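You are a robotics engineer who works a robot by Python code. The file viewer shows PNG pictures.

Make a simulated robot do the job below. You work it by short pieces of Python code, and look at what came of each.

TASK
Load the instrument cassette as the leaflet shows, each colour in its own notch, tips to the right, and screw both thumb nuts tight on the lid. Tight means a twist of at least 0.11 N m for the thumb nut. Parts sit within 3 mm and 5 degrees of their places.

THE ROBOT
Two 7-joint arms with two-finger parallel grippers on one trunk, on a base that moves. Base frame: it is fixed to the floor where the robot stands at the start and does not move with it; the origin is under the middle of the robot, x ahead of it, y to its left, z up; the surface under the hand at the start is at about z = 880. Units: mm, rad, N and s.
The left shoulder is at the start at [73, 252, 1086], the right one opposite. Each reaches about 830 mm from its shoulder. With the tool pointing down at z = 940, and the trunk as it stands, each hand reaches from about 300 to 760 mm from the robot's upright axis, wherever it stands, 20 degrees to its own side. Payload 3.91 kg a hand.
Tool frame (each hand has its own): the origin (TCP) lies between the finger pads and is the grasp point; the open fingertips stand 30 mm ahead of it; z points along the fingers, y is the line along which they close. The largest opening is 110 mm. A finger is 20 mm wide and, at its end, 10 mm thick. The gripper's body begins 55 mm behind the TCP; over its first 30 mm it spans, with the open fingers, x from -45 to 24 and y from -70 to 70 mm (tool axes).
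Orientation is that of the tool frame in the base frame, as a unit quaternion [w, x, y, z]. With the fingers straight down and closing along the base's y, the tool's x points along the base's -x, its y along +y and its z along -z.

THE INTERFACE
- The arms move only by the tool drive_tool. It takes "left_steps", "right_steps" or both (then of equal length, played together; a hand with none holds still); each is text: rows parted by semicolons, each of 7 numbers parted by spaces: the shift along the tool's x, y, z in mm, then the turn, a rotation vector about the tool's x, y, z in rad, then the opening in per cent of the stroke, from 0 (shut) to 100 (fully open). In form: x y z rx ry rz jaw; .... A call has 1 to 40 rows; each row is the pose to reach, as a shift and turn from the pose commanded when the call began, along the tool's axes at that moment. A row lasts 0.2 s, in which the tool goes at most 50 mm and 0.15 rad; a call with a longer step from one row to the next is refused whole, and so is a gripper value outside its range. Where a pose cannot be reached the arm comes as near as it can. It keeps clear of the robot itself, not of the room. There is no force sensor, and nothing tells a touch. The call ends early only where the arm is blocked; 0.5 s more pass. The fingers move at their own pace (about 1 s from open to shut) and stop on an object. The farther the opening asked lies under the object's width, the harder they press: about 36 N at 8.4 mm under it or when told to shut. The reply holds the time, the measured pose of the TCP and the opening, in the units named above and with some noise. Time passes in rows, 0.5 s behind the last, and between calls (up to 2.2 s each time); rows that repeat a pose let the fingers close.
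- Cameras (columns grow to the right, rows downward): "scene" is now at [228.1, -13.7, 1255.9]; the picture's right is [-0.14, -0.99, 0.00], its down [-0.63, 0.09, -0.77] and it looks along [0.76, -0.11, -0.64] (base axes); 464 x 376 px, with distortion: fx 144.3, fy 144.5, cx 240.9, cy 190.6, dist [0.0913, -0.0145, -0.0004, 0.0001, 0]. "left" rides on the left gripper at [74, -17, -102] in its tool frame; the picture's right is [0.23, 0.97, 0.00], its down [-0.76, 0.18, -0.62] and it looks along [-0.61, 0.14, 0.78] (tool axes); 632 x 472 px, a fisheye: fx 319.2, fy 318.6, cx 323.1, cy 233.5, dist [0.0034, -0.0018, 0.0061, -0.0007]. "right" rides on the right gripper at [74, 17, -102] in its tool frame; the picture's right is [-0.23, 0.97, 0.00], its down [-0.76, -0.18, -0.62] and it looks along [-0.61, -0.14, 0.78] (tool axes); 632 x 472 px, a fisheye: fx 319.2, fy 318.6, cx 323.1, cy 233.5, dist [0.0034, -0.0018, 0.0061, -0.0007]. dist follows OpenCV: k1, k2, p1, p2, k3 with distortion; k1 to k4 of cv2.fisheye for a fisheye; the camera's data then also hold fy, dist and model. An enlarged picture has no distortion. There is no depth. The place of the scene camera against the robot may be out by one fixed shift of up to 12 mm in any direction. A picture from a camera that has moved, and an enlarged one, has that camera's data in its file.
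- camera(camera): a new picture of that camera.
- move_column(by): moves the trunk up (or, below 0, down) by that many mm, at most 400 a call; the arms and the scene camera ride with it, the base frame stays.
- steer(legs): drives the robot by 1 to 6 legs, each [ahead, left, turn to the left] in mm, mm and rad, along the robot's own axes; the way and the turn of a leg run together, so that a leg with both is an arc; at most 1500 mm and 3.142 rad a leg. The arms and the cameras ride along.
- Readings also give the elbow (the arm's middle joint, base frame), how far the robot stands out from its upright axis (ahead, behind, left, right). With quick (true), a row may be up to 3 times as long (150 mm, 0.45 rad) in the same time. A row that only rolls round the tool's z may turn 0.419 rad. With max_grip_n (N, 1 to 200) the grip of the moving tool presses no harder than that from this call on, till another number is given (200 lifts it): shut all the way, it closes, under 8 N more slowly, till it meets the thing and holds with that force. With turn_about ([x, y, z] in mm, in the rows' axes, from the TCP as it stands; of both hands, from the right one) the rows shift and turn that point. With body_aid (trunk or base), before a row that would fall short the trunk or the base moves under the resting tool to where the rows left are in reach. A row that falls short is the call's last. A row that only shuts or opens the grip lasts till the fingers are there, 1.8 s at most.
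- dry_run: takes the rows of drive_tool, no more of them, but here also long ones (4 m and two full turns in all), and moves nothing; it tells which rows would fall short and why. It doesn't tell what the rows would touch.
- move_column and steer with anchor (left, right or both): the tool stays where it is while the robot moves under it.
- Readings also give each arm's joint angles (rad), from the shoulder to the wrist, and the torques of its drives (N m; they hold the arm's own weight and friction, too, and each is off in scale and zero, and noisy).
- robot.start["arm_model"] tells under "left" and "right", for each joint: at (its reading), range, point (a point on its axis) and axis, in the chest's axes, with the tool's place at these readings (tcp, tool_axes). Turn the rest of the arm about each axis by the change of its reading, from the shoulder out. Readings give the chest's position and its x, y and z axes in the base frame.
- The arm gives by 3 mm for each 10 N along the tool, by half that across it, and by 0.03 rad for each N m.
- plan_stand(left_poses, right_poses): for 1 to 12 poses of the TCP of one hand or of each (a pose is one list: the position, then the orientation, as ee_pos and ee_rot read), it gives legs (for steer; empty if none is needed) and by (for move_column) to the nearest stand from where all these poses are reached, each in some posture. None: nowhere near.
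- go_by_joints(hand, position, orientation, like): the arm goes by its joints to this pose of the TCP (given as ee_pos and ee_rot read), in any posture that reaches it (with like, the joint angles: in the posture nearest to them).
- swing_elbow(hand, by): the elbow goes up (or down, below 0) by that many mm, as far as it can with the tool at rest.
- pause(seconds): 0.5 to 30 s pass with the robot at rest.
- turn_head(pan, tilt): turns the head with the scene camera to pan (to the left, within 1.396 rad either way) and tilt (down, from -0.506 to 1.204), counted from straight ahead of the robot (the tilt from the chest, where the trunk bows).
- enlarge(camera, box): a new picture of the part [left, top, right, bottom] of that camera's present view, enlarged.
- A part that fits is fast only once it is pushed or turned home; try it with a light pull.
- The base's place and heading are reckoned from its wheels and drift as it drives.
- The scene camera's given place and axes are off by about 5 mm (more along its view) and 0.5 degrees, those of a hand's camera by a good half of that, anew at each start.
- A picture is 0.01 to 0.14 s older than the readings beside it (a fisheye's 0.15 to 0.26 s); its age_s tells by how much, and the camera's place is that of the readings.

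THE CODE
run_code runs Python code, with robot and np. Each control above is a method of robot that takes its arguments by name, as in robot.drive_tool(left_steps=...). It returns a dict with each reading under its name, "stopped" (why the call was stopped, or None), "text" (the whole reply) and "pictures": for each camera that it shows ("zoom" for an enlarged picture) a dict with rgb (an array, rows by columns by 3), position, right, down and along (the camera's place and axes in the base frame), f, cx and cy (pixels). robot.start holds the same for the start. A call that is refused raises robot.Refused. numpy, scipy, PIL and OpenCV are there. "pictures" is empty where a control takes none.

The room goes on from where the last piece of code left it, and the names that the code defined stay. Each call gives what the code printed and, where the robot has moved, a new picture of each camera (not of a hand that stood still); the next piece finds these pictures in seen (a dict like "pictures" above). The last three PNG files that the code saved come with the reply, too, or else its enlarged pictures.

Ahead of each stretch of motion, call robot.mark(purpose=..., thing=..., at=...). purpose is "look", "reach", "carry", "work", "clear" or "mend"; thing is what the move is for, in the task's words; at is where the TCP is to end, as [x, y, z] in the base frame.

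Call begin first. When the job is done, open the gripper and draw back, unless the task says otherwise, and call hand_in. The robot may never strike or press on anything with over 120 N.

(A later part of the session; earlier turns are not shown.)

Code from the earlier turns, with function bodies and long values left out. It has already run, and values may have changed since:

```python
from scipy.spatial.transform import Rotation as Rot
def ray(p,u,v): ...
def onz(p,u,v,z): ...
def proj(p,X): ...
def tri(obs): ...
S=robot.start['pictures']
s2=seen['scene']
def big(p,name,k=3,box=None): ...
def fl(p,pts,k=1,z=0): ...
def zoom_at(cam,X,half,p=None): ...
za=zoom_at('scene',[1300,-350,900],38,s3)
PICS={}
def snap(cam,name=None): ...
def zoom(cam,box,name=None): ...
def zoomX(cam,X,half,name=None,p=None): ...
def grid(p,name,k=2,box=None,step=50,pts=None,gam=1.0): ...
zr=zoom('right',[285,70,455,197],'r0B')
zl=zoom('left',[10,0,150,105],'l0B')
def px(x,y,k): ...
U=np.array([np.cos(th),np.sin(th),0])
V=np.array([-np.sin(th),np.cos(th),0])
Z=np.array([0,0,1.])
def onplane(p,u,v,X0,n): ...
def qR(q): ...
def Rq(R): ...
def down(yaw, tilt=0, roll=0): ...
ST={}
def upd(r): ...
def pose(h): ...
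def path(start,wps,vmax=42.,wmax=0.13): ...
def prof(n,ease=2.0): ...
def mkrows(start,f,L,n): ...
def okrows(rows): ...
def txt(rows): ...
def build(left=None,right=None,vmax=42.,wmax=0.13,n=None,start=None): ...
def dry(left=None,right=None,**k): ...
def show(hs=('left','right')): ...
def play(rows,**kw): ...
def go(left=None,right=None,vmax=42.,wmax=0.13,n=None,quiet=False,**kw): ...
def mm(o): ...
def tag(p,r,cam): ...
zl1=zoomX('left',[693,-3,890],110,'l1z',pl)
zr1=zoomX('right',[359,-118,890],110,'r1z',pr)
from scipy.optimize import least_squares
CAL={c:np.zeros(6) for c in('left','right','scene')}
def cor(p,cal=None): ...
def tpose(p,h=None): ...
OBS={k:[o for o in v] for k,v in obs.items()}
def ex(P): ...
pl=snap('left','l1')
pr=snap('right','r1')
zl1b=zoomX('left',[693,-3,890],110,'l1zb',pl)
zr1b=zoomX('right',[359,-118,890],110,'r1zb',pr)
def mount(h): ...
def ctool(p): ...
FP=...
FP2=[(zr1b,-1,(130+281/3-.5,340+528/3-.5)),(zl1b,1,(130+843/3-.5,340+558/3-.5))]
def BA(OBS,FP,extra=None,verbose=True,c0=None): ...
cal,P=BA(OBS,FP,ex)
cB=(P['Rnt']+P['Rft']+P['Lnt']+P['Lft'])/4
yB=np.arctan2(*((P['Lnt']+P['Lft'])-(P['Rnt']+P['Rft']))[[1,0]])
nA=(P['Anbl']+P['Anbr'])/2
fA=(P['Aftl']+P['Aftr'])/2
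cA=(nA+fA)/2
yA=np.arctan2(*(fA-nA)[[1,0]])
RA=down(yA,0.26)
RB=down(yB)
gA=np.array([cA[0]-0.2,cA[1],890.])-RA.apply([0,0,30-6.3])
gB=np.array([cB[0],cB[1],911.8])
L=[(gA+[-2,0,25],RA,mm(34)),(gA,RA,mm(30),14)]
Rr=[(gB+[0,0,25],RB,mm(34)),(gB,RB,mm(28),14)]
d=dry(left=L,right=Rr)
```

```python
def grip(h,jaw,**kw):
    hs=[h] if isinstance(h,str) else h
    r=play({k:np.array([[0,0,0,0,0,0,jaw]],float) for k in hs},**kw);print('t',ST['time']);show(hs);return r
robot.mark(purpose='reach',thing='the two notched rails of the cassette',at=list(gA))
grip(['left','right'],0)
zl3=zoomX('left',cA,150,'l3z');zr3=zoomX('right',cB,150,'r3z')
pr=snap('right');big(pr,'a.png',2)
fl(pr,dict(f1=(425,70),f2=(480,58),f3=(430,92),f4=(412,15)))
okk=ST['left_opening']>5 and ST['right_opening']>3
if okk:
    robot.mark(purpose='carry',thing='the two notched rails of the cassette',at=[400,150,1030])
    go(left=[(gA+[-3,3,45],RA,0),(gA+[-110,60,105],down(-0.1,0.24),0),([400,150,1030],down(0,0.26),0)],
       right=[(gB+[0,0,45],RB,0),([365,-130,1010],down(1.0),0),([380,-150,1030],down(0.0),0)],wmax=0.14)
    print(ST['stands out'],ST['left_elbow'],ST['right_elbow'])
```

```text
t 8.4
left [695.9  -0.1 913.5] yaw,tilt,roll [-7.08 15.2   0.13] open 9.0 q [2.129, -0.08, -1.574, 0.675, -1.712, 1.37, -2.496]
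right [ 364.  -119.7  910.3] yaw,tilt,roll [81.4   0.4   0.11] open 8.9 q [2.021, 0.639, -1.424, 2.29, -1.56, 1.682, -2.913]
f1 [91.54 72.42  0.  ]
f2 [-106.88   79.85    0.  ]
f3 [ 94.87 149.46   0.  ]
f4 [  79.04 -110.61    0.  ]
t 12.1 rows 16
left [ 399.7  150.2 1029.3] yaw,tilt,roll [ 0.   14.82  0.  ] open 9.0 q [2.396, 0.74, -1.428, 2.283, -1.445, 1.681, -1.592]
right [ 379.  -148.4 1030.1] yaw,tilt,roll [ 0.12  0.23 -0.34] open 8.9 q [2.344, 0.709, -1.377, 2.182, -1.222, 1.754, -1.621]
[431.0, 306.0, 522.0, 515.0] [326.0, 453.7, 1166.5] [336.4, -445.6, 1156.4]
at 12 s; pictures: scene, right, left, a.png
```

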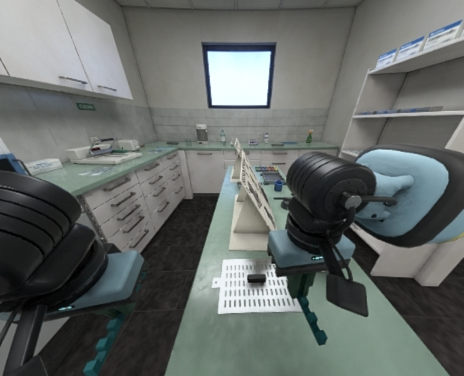

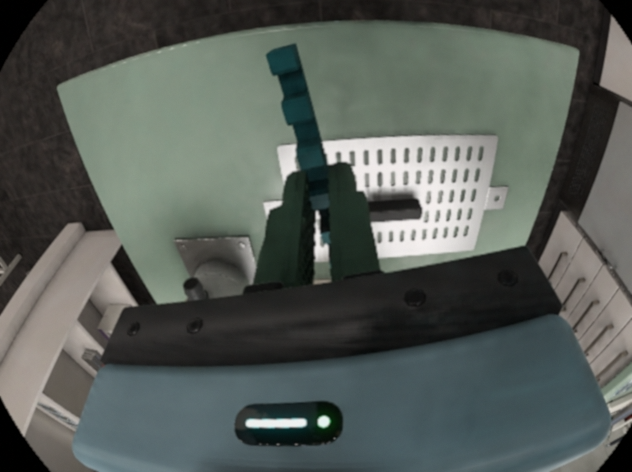

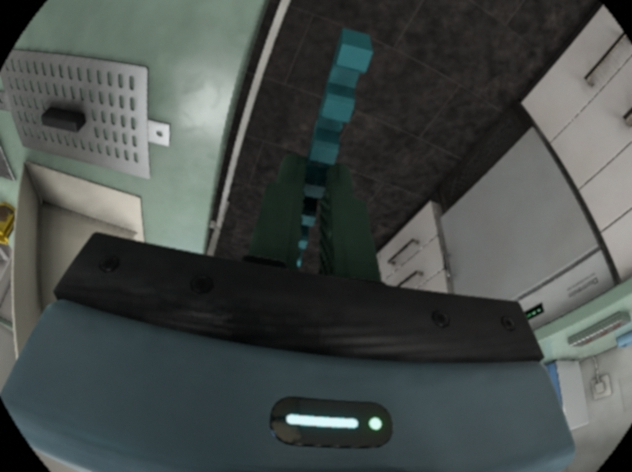

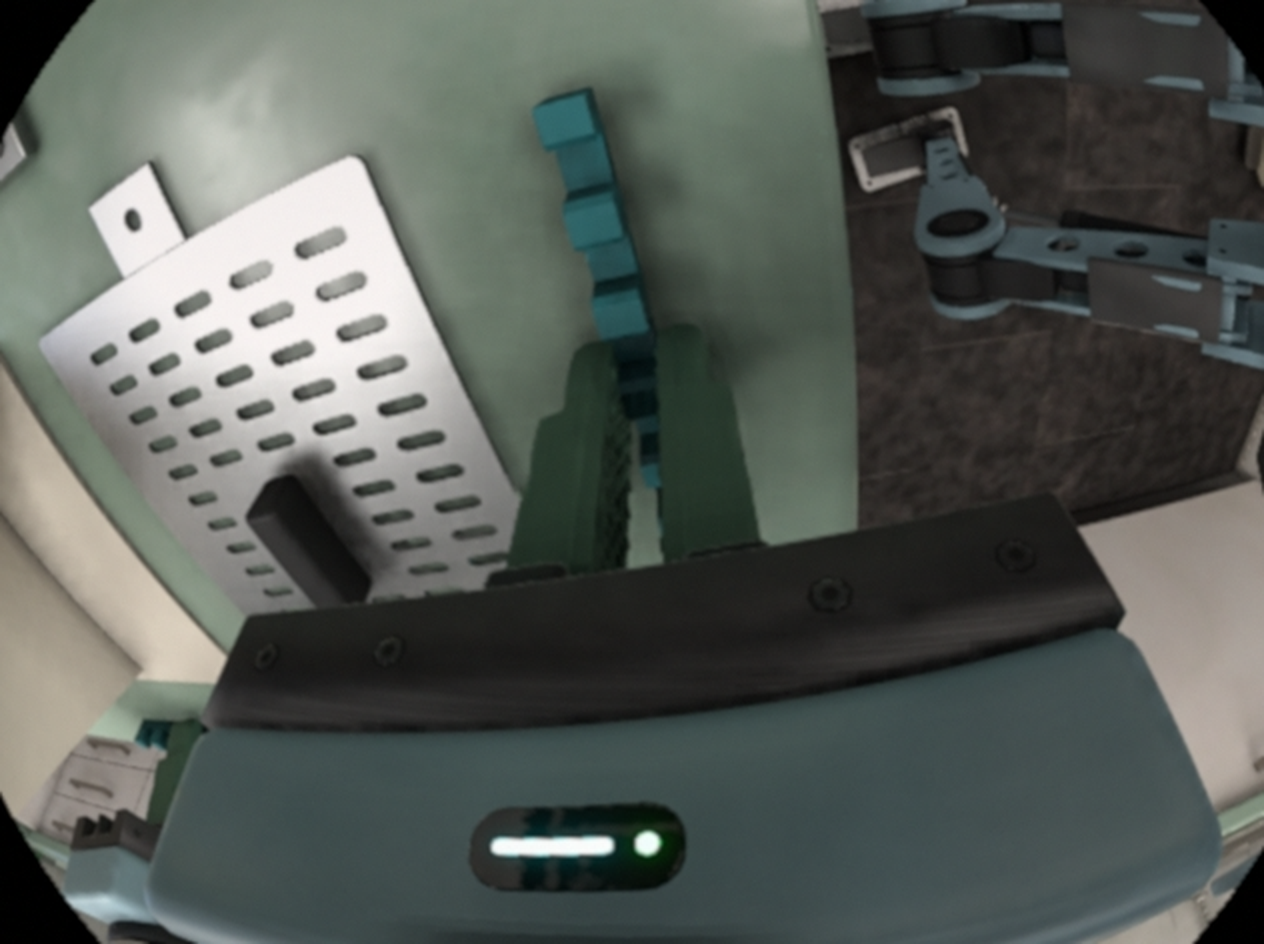

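```python
O=np.array([271,-382,0.])
def uv(X): X=np.array(X)-O;return np.array([X@U,X@V,X[2]])
for n,(x,y) in dict(a=(1080,520),b=(1240,478),c=(1262,405)).items(): print(n,uv(onz(cor(pr),x/2,y/2,0)))
for zz in(880,700,450,0):
    print(zz,uv(onz(s2,1040/2.5,330/2.5,zz)),uv(onz(s2,1085/2.5,405/2.5,zz)),uv(onz(s2,1160/2.5,345/2.5,zz)))
for n,(x,y) in dict(a=(1080,520),b=(1240,478),c=(1262,405)).items(): print(n,proj(s2,onz(cor(pr),x/2,y/2,0))*2.5)
p4=snap('right','r4');S['right']['cam']='right'
print('stub',tri([(cor(S['right']),233,285),(cor(p4),192,285)]))
za['cam']='scene'
for n,(x,y,z) in dict(cfl=(618,461,912),cfr=(872,459,912),cnl=(668,598,912),cnr=(970,594,912),rackl=(521,456,880),rackr=(864,456,880),barl=(793,878,878),barr=(1147,875,878),nut=(1087,815,880),nut2=(598,648,880),bfr=(845,366,878),bfl=(92,366,878),lf2=(118,625,878)).items():
    print(n,uv(onz(cor(za),*px(x,y,2.5),z)))
big(PICS['r1'],'a.png',2,box=(380,0,632,472));big(s2,'b.png',4,box=(300,60,464,220))
```

```text
a [-843.34 1419.26    0.  ]
b [-1472.06  1423.07     0.  ]
c [-1440.49  1153.35     0.  ]
880 [-566.33 -981.54  880.  ] [-566.21 -625.47  880.  ] [-740.87 -975.75  880.  ]
700 [ -769.54 -1592.3    700.  ] [ -769.36 -1063.15   700.  ] [-1028.91 -1583.69   700.  ]
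450 [-1051.77 -2440.58   450.  ] [-1051.51 -1671.03   450.  ] [-1428.98 -2428.06   450.  ]
0 [-1559.78 -3967.49     0.  ] [-1559.37 -2765.23     0.  ] [-2149.09 -3947.92     0.  ]
a [  60232.46 3571237.2 ]
b [ 8852.63 29924.04]
c [341687.61 940675.22]
stub (array([ 480.35, -294.02,  952.61]), array([0.7, 0.7]))
cfl [1050.78  163.47  912.  ]
cfr [1053.55   25.29  912.  ]
cnl [849.37 169.4  912.  ]
cnr [853.53  29.4  912.  ]
rackl [1158.96  203.18  880.  ]
rackr [1157.92    0.62  880.  ]
barl [644.54 152.6  878.  ]
barr [645.92  16.43 878.  ]
nut [692.53  24.2  880.  ]
nut2 [866.67 197.23 880.  ]
bfr [1359.47  -35.88  878.  ]
bfl [1361.61  470.21  878.  ]
lf2 [901.68 425.36 878.  ]
at 12 s; pictures: a.png, b.png
```

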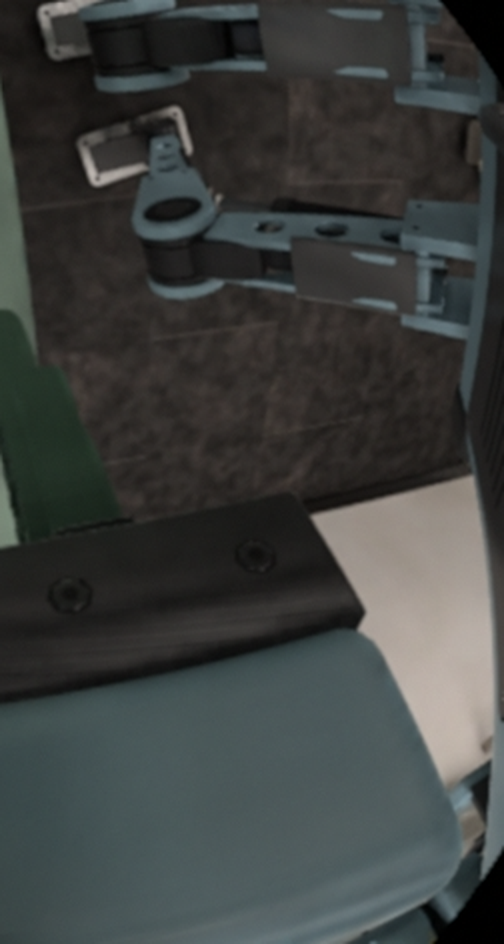

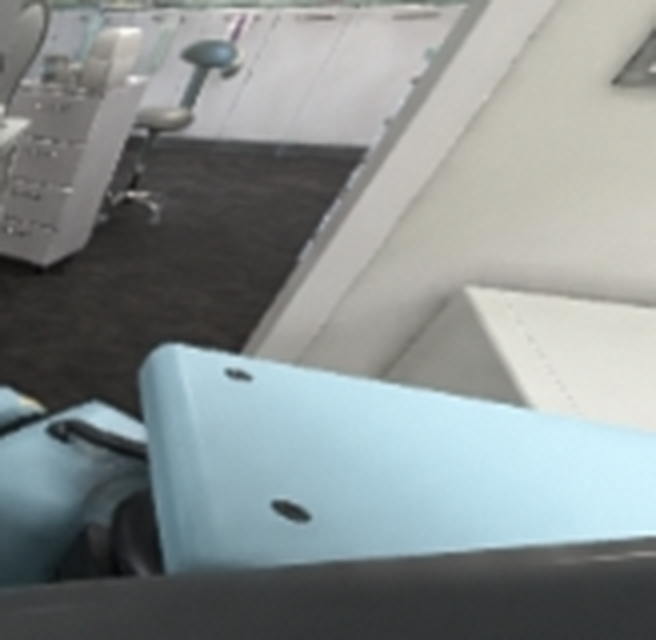

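```python
th=np.radians(-9.5);U=np.array([np.cos(th),np.sin(th),0]);V=np.array([-np.sin(th),np.cos(th),0])
def buv(u,v,z=0): return O+u*U+v*V+z*Z
def leg(a,b):
    d=np.array(b[:2])-a[:2];c,s=np.cos(a[2]),np.sin(a[2]);d=np.array([c*d[0]+s*d[1],-s*d[0]+c*d[1]]);t=b[2]-a[2]
    if abs(t)<1e-6:return [float(d[0]),float(d[1]),0.]
    M=np.array([[np.sin(t),-(1-np.cos(t))],[1-np.cos(t),np.sin(t)]])/t
    w=np.linalg.solve(M,d);return [float(w[0]),float(w[1]),float(t)]
W0=np.array(ST['robot x, y, heading']);HD=th+np.pi/2
W1=np.r_[buv(-335,0)[:2],0.0];W2=np.r_[buv(40,-355)[:2],HD]
legs=[leg(W0,W1),leg(W1,W2)];print(uv([0,0,0]),legs,W2)
robot.mark(purpose='carry',thing='the two notched rails of the cassette',at=list(buv(-110,45,1030)))
r=robot.steer(legs=legs);upd(r);print(r['text'])
```

```text
[-330.33  332.03    0.  ] [[-60.3356655651099, -329.9489363571344, -0.002], [-31.150692026940206, -560.5684722265592, 1.4049900478554354]] [ 251.86 -738.73    1.4 ]
time: 20.8
left_ee_pos: [196.2, -354.9, 1029.6]
left_ee_rot: [0.101, -0.62, 0.774, 0.081]
left_opening: 9.0
left_joint angles: [2.396, 0.738, -1.426, 2.281, -1.445, 1.681, -1.592]
left_joint torques: [10.31, -0.97, 5.51, -2.99, -0.25, -0.01, 0.03]
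left_elbow: [-119.6, -361.8, 1169.4]
right_ee_pos: [483.1, -440.3, 1029.9]
right_ee_rot: [0.004, -0.628, 0.778, -0.002]
right_opening: 8.9
right_joint angles: [2.342, 0.709, -1.375, 2.182, -1.222, 1.754, -1.623]
right_joint torques: [14.78, -0.25, 6.89, -2.2, -0.09, 0.11, -0.03]
right_elbow: [765.1, -548.9, 1155.9]
trunk travel left (down, up): [-351.0, 163.0]
robot x, y, heading: [253.7, -777.0, 1.352]
stands out: [431.0, 306.0, 521.0, 515.0]
chest position: [269.1, -724.2, 1095.2]
chest axes: [[0.1846, 0.8401, -0.5101], [-0.9767, 0.2147, 0.0], [0.1095, 0.4982, 0.8601]]
head pan, tilt: [-0.159, 0.449]
cut short: leg 2
at 21 s; pictures: scene, right, left
```

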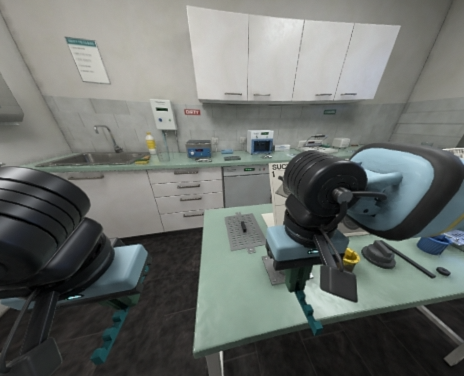

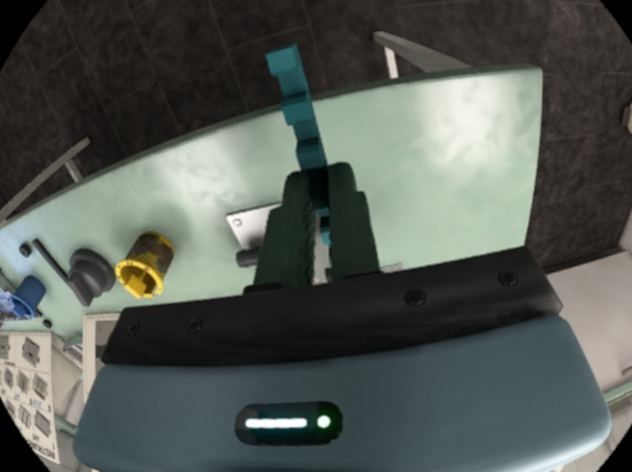

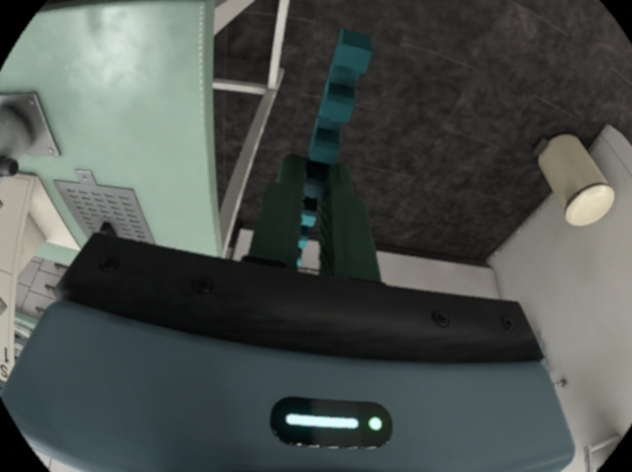

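```python
print(repr(r['stopped']));print({k:v for k,v in r.items() if k not in('text','pictures') and ('cut' in k or 'short' in k)})
ps=snap('scene','s5');p5=snap('right','r5');l5=snap('left','l5')
print('robot uv',uv([253.7,-777,0]))
for n,(p,x,y) in dict(corner_s=(ps,193,355),far_s=(ps,205,210),edge_s=(ps,463,294),corner_r=(p5,542,68),edge_r=(p5,100,172),edge_r2=(p5,0,226),corner_l=(l5,213,0)).items(): print(n,uv(onz(cor(p),x,y,878)))
big(ps,'a.png',2.5)
```

```text
None
{'cut short': 'leg 2'}
robot uv [  48.13 -392.44    0.  ]
corner_s [ 21.82 -18.88 878.  ]
far_s [ 35.51 484.2  878.  ]
edge_s [681.48 -34.99 878.  ]
corner_r [ 24.52 -28.31 878.  ]
edge_r [460.86 -41.94 878.  ]
edge_r2 [744.61 -47.92 878.  ]
corner_l [ 11.67 -27.39 878.  ]
at 21 s; pictures: a.png
```

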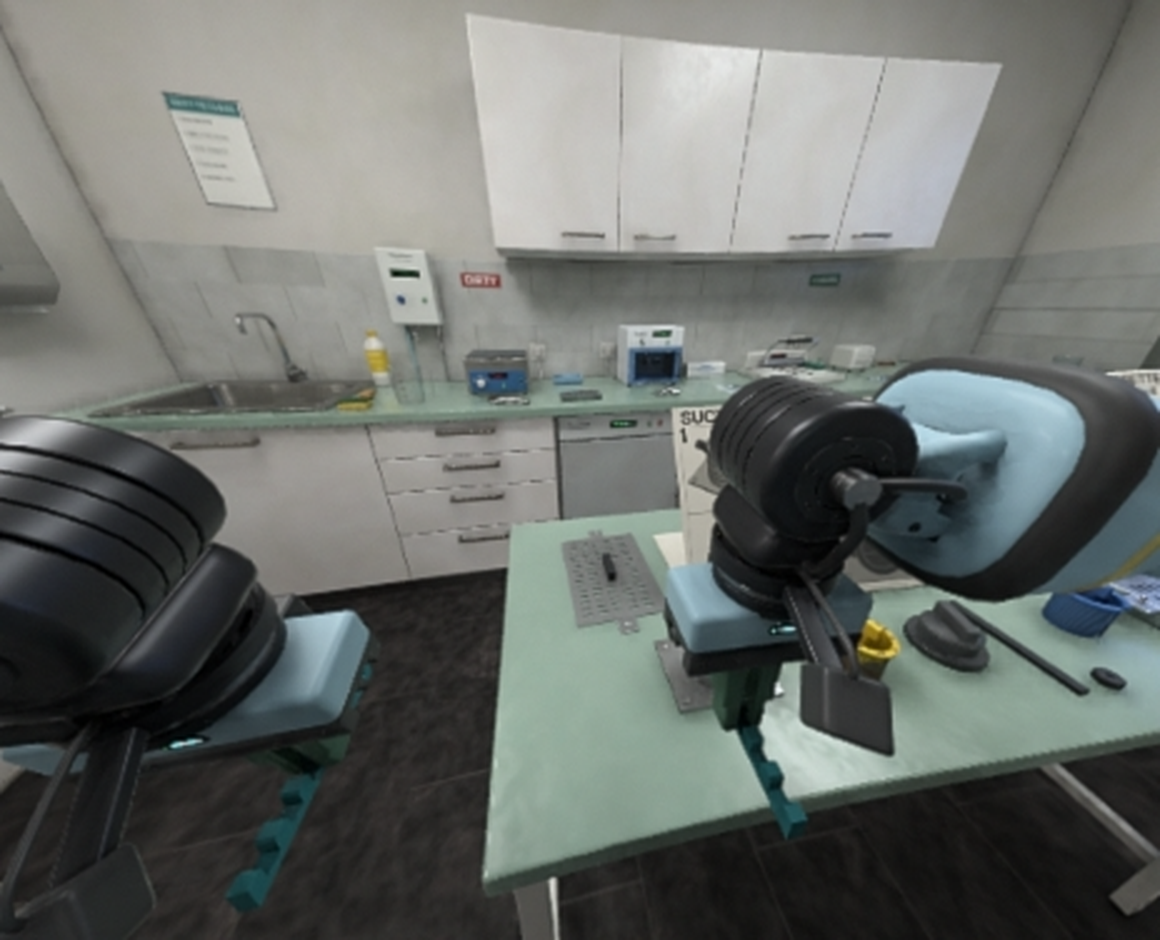

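```python
robot.mark(purpose='look',thing='aisle beside the bench',at=ST['right_ee_pos'])
r=robot.turn_head(pan=-1.39,tilt=0.6);upd(r)
ps=snap('scene','s6');big(ps,'a.png',2.5)
```

```text
at 23 s; pictures: scene, a.png
```

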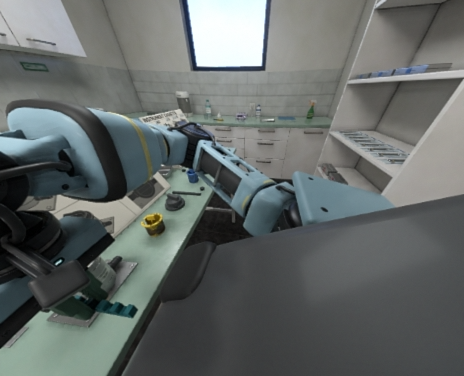

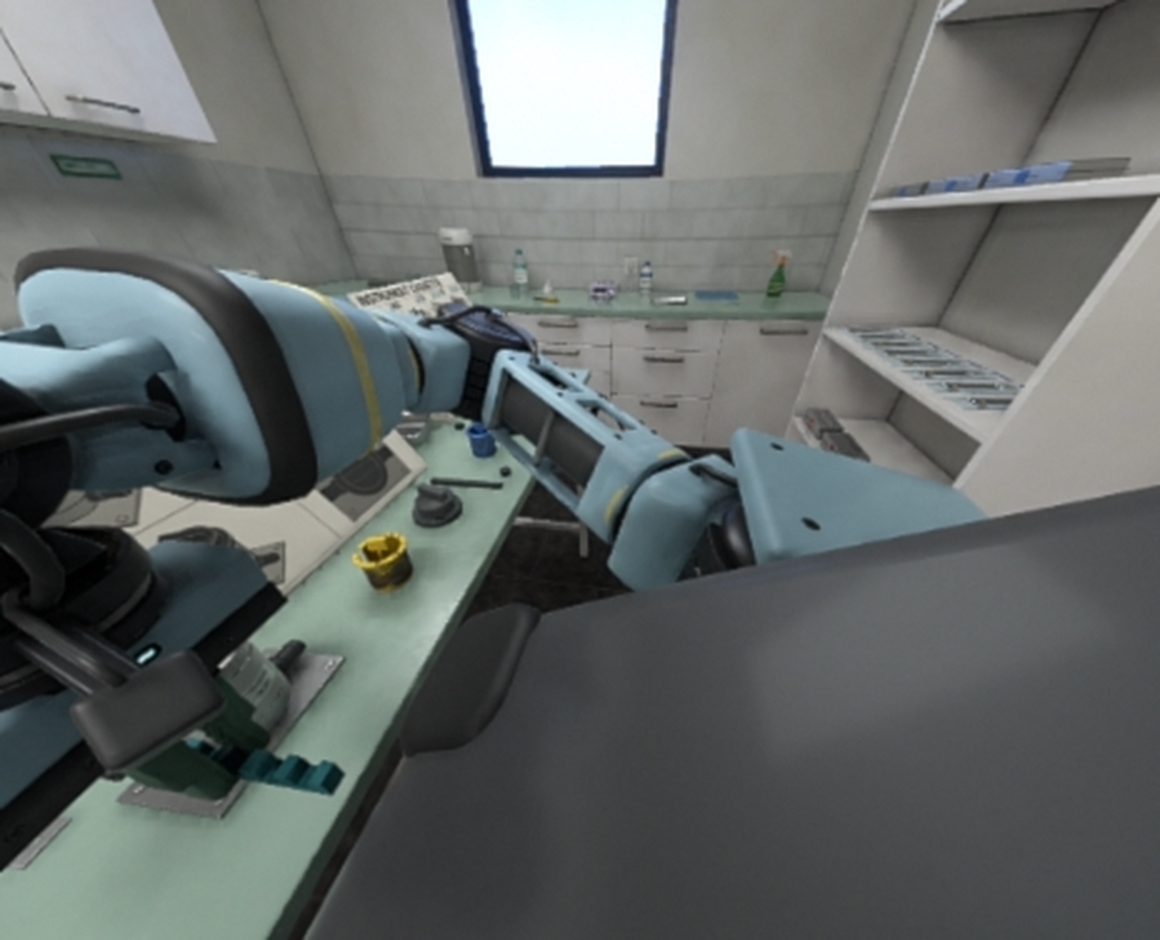

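```python
q=cor(ps)
th2=np.radians(-11.0);U2=np.array([np.cos(th2),np.sin(th2),0]);V2=np.array([-np.sin(th2),np.cos(th2),0])
O2=onz(cor(p5),542,68,878)*[1,1,0]
def uv2(X): X=np.array(X)-O2;return np.array([X@U2,X@V2,X[2]])
print(uv2([253.7,-777,0]))
for uu in(780,820,860):
    X=onplane(q,985/2.5,443/2.5,O2+uu*U2,U2);print(uv2(X),uv2(onz(q,826/2.5,332/2.5,X[2])))
print('bench foot',uv2(onz(q,585/2.5,556/2.5,0)),'edge',uv2(onz(q,535/2.5,475/2.5,878)),uv2(onz(q,405/2.5,690/2.5,878)),uv2(onz(q,262/2.5,940/2.5,878)))
print('bar',uv2(onz(q,432/2.5,483/2.5,882)),uv2(onz(q,502/2.5,487/2.5,882)),'nut',uv2(onz(q,505/2.5,472/2.5,884)))
zz=zoom('right',[0,300,130,430]);grid(zz,'a.png',1.5)
```

```text
[  33.14 -363.39    0.  ]
[ 780.   -760.04  960.99] [1572.27 -774.11  960.99]
[ 820.   -793.21  941.77] [1661.09 -808.16  941.77]
[ 860.   -826.39  922.55] [1749.91 -842.2   922.55]
bench foot [1312.02   39.81    0.  ] edge [690.95  -3.32 878.  ] [294.21   5.08 878.  ] [145.69   2.03 878.  ]
bar [630.45 171.82 882.  ] [637.84  41.83 882.  ] nut [683.46  53.57 884.  ]
at 23 s; pictures: a.png
```

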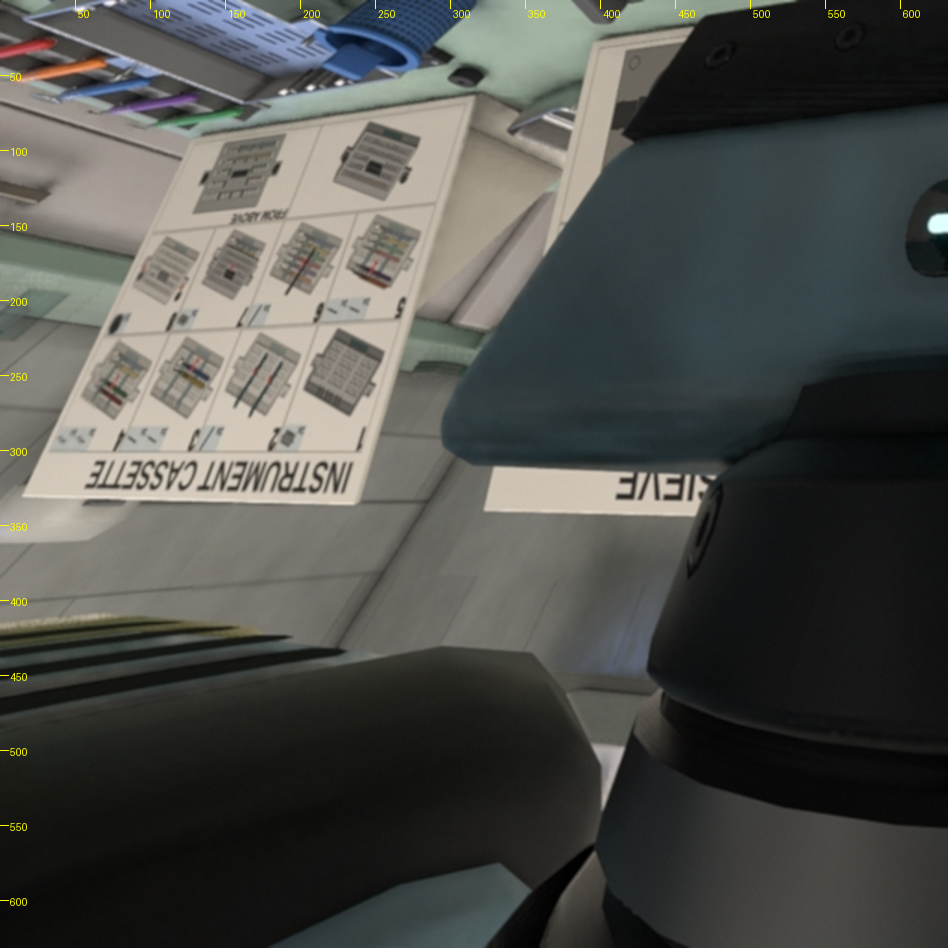

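```python
def buv2(u,v,z=0): return O2+u*U2+v*V2+z*Z
Wc=np.array(ST['robot x, y, heading']);HD=th2+np.pi/2
W3=np.r_[buv2(970,-345)[:2],HD];lg=leg(Wc,W3);print(lg)
robot.mark(purpose='carry',thing='the two notched rails of the cassette',at=list(buv2(820,55,1030)))
r=robot.steer(legs=[lg]);upd(r);print(r['text'])
robot.mark(purpose='look',thing='leaflet and instrument cassette',at=ST['left_ee_pos'])
r=robot.turn_head(pan=0,tilt=0.7);upd(r)
ps=snap('scene','s7');big(ps,'a.png',2.5)
```

```text
[30.905068653275446, -936.3653320653051, 0.026810109075520172]
time: 31.3
left_ee_pos: [1136.1, -525.4, 1028.0]
left_ee_rot: [0.1, -0.624, 0.771, 0.081]
left_opening: 9.0
left_joint angles: [2.396, 0.738, -1.426, 2.281, -1.445, 1.681, -1.592]
left_joint torques: [10.33, -0.42, 5.49, -3.11, -0.17, -0.08, 0.01]
left_elbow: [824.2, -536.8, 1167.1]
right_ee_pos: [1424.5, -608.7, 1028.5]
right_ee_rot: [0.004, -0.63, 0.777, -0.003]
right_opening: 8.9
right_joint angles: [2.342, 0.709, -1.375, 2.182, -1.222, 1.754, -1.623]
right_joint torques: [14.87, -0.45, 6.53, -2.48, 0.03, 0.23, -0.03]
right_elbow: [1705.0, -714.9, 1158.6]
trunk travel left (down, up): [-351.0, 163.0]
robot x, y, heading: [1201.5, -949.1, 1.356]
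stands out: [431.0, 306.0, 522.0, 514.0]
chest position: [1211.6, -894.6, 1096.5]
chest axes: [[0.1801, 0.8408, -0.5106], [-0.9778, 0.2093, -0.0003], [0.1067, 0.4993, 0.8598]]
head pan, tilt: [-1.391, 0.6]
at 33 s; pictures: scene, right, left, a.png
```

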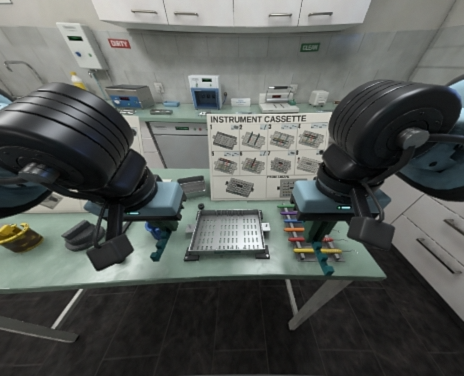

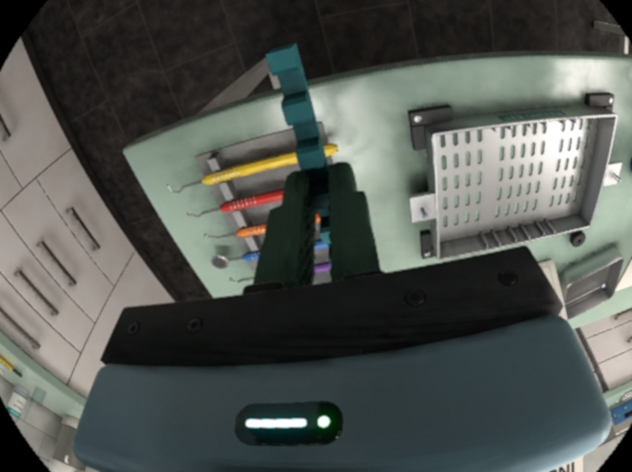

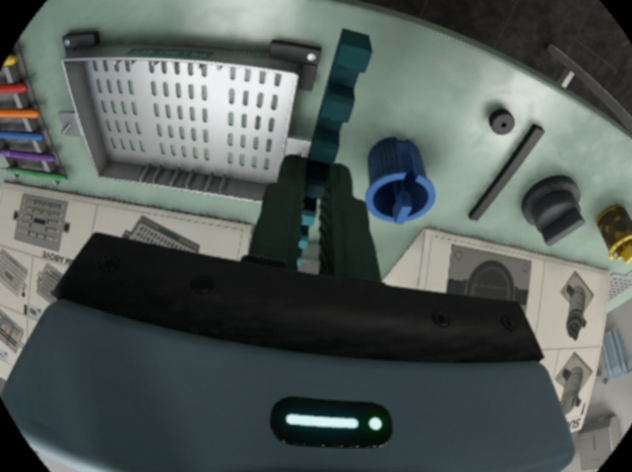

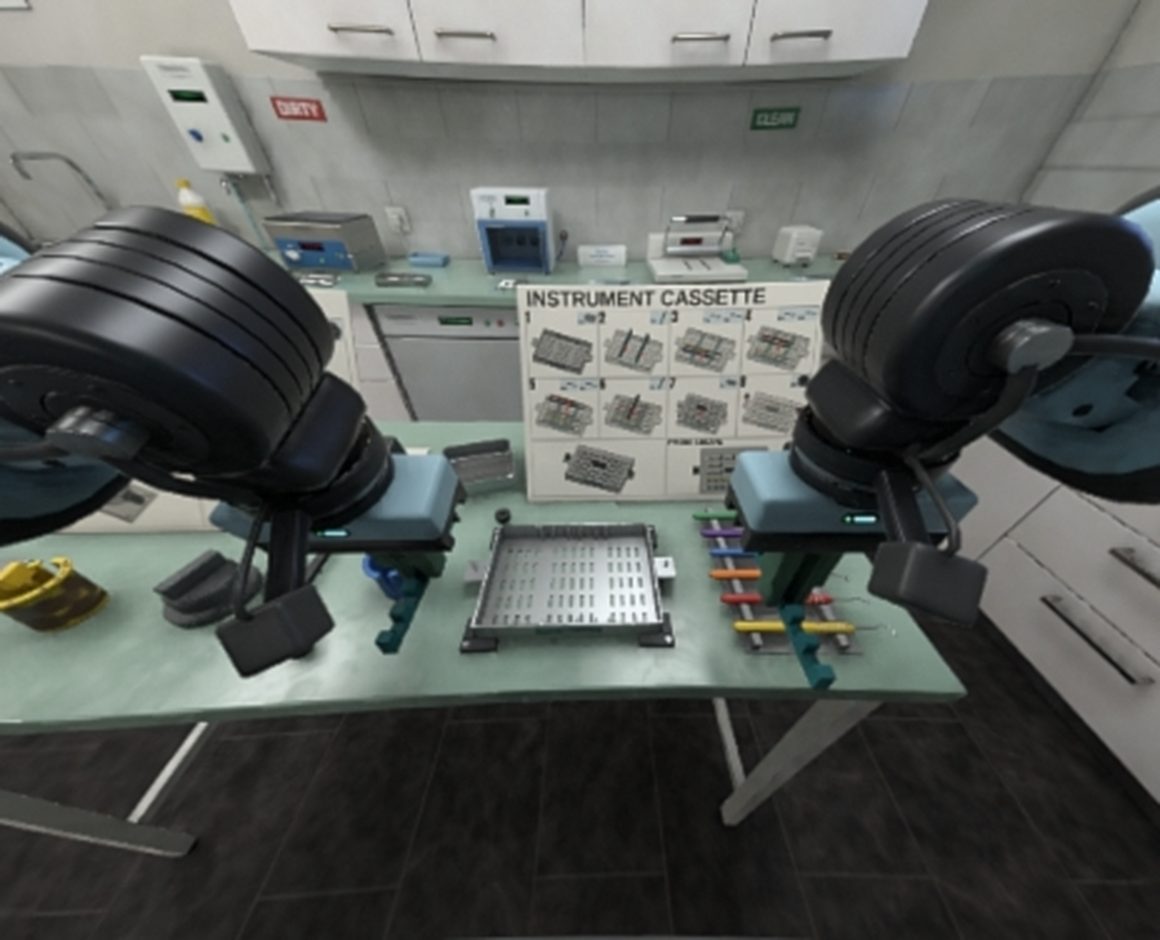

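```python
z1=zoom('scene',[205,110,281,172],'lf1');big(z1,'a.png',2.7)
z2=zoom('scene',[260,110,336,172],'lf2');big(z2,'b.png',2.7)
z3=zoom('scene',[215,150,320,205],'lf3');big(z3,'c.png',2.7)
```

```text
at 33 s; pictures: a.png, b.png, c.png
```

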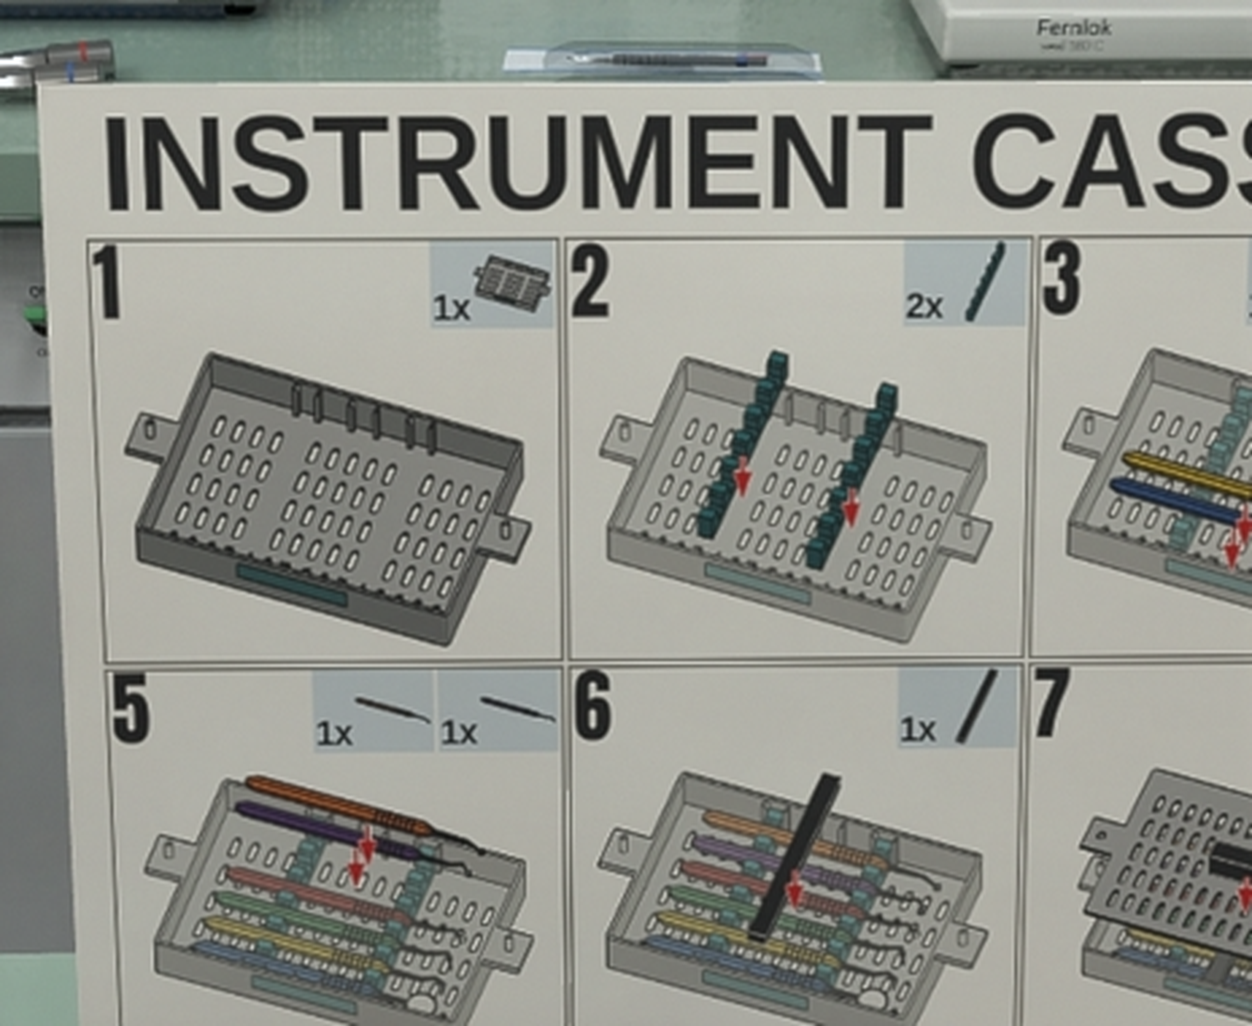

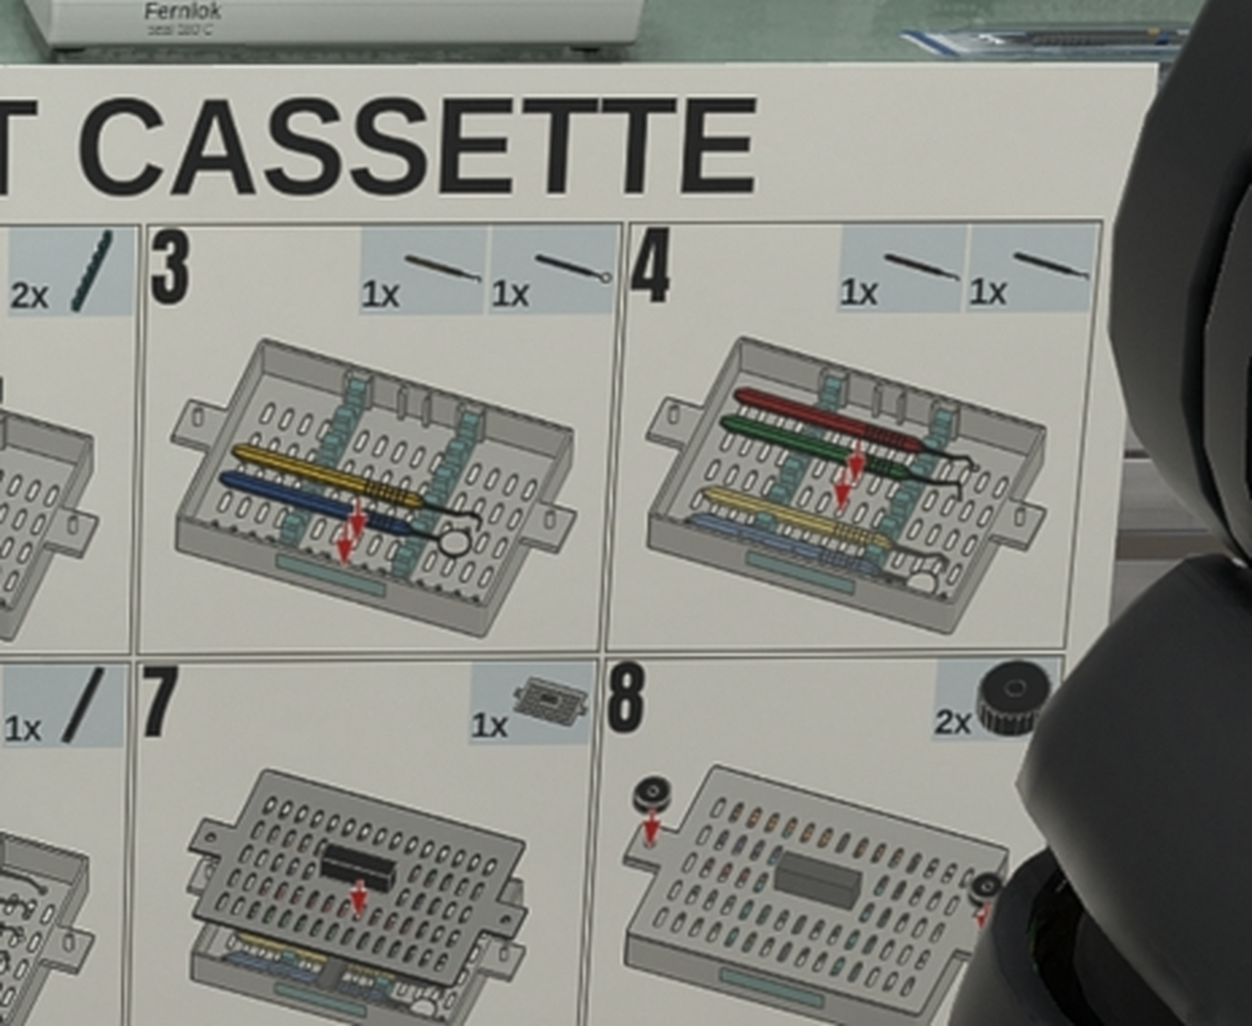

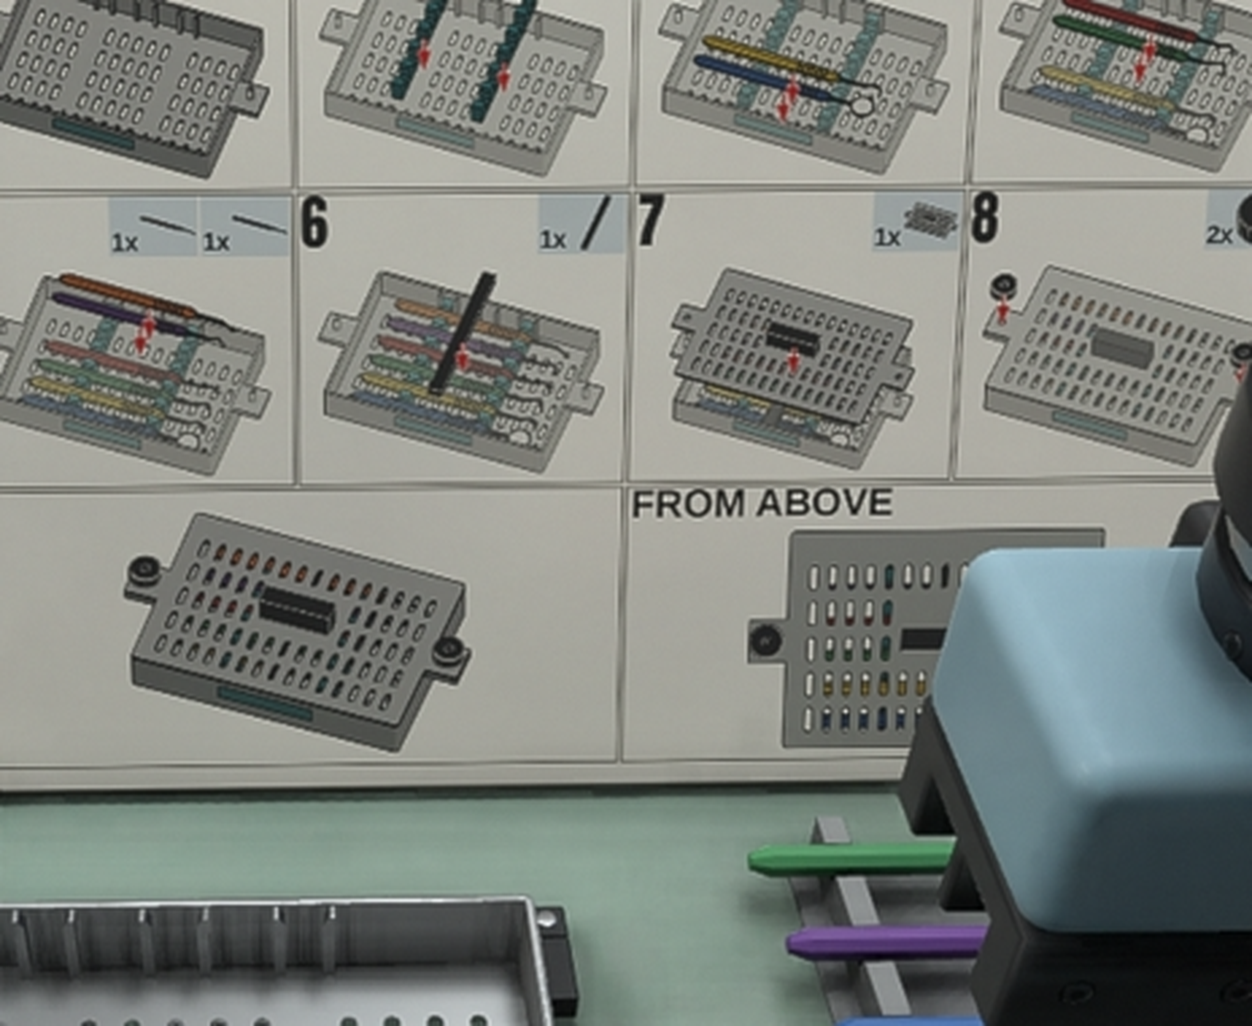

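```python
ps=snap('scene','s7');pl=snap('left','l7');pr=snap('right','r7')
cs=zoom('scene',[178,190,278,271],'cs7');cl=zoom('left',[50,20,320,220],'cl7');cr=zoom('right',[395,70,632,290],'cr7')
grid(cs,'a.png',2.7);grid(cl,'b.png',2);grid(cr,'c.png',2)
```

```text
at 33 s; pictures: a.png, b.png, c.png
```

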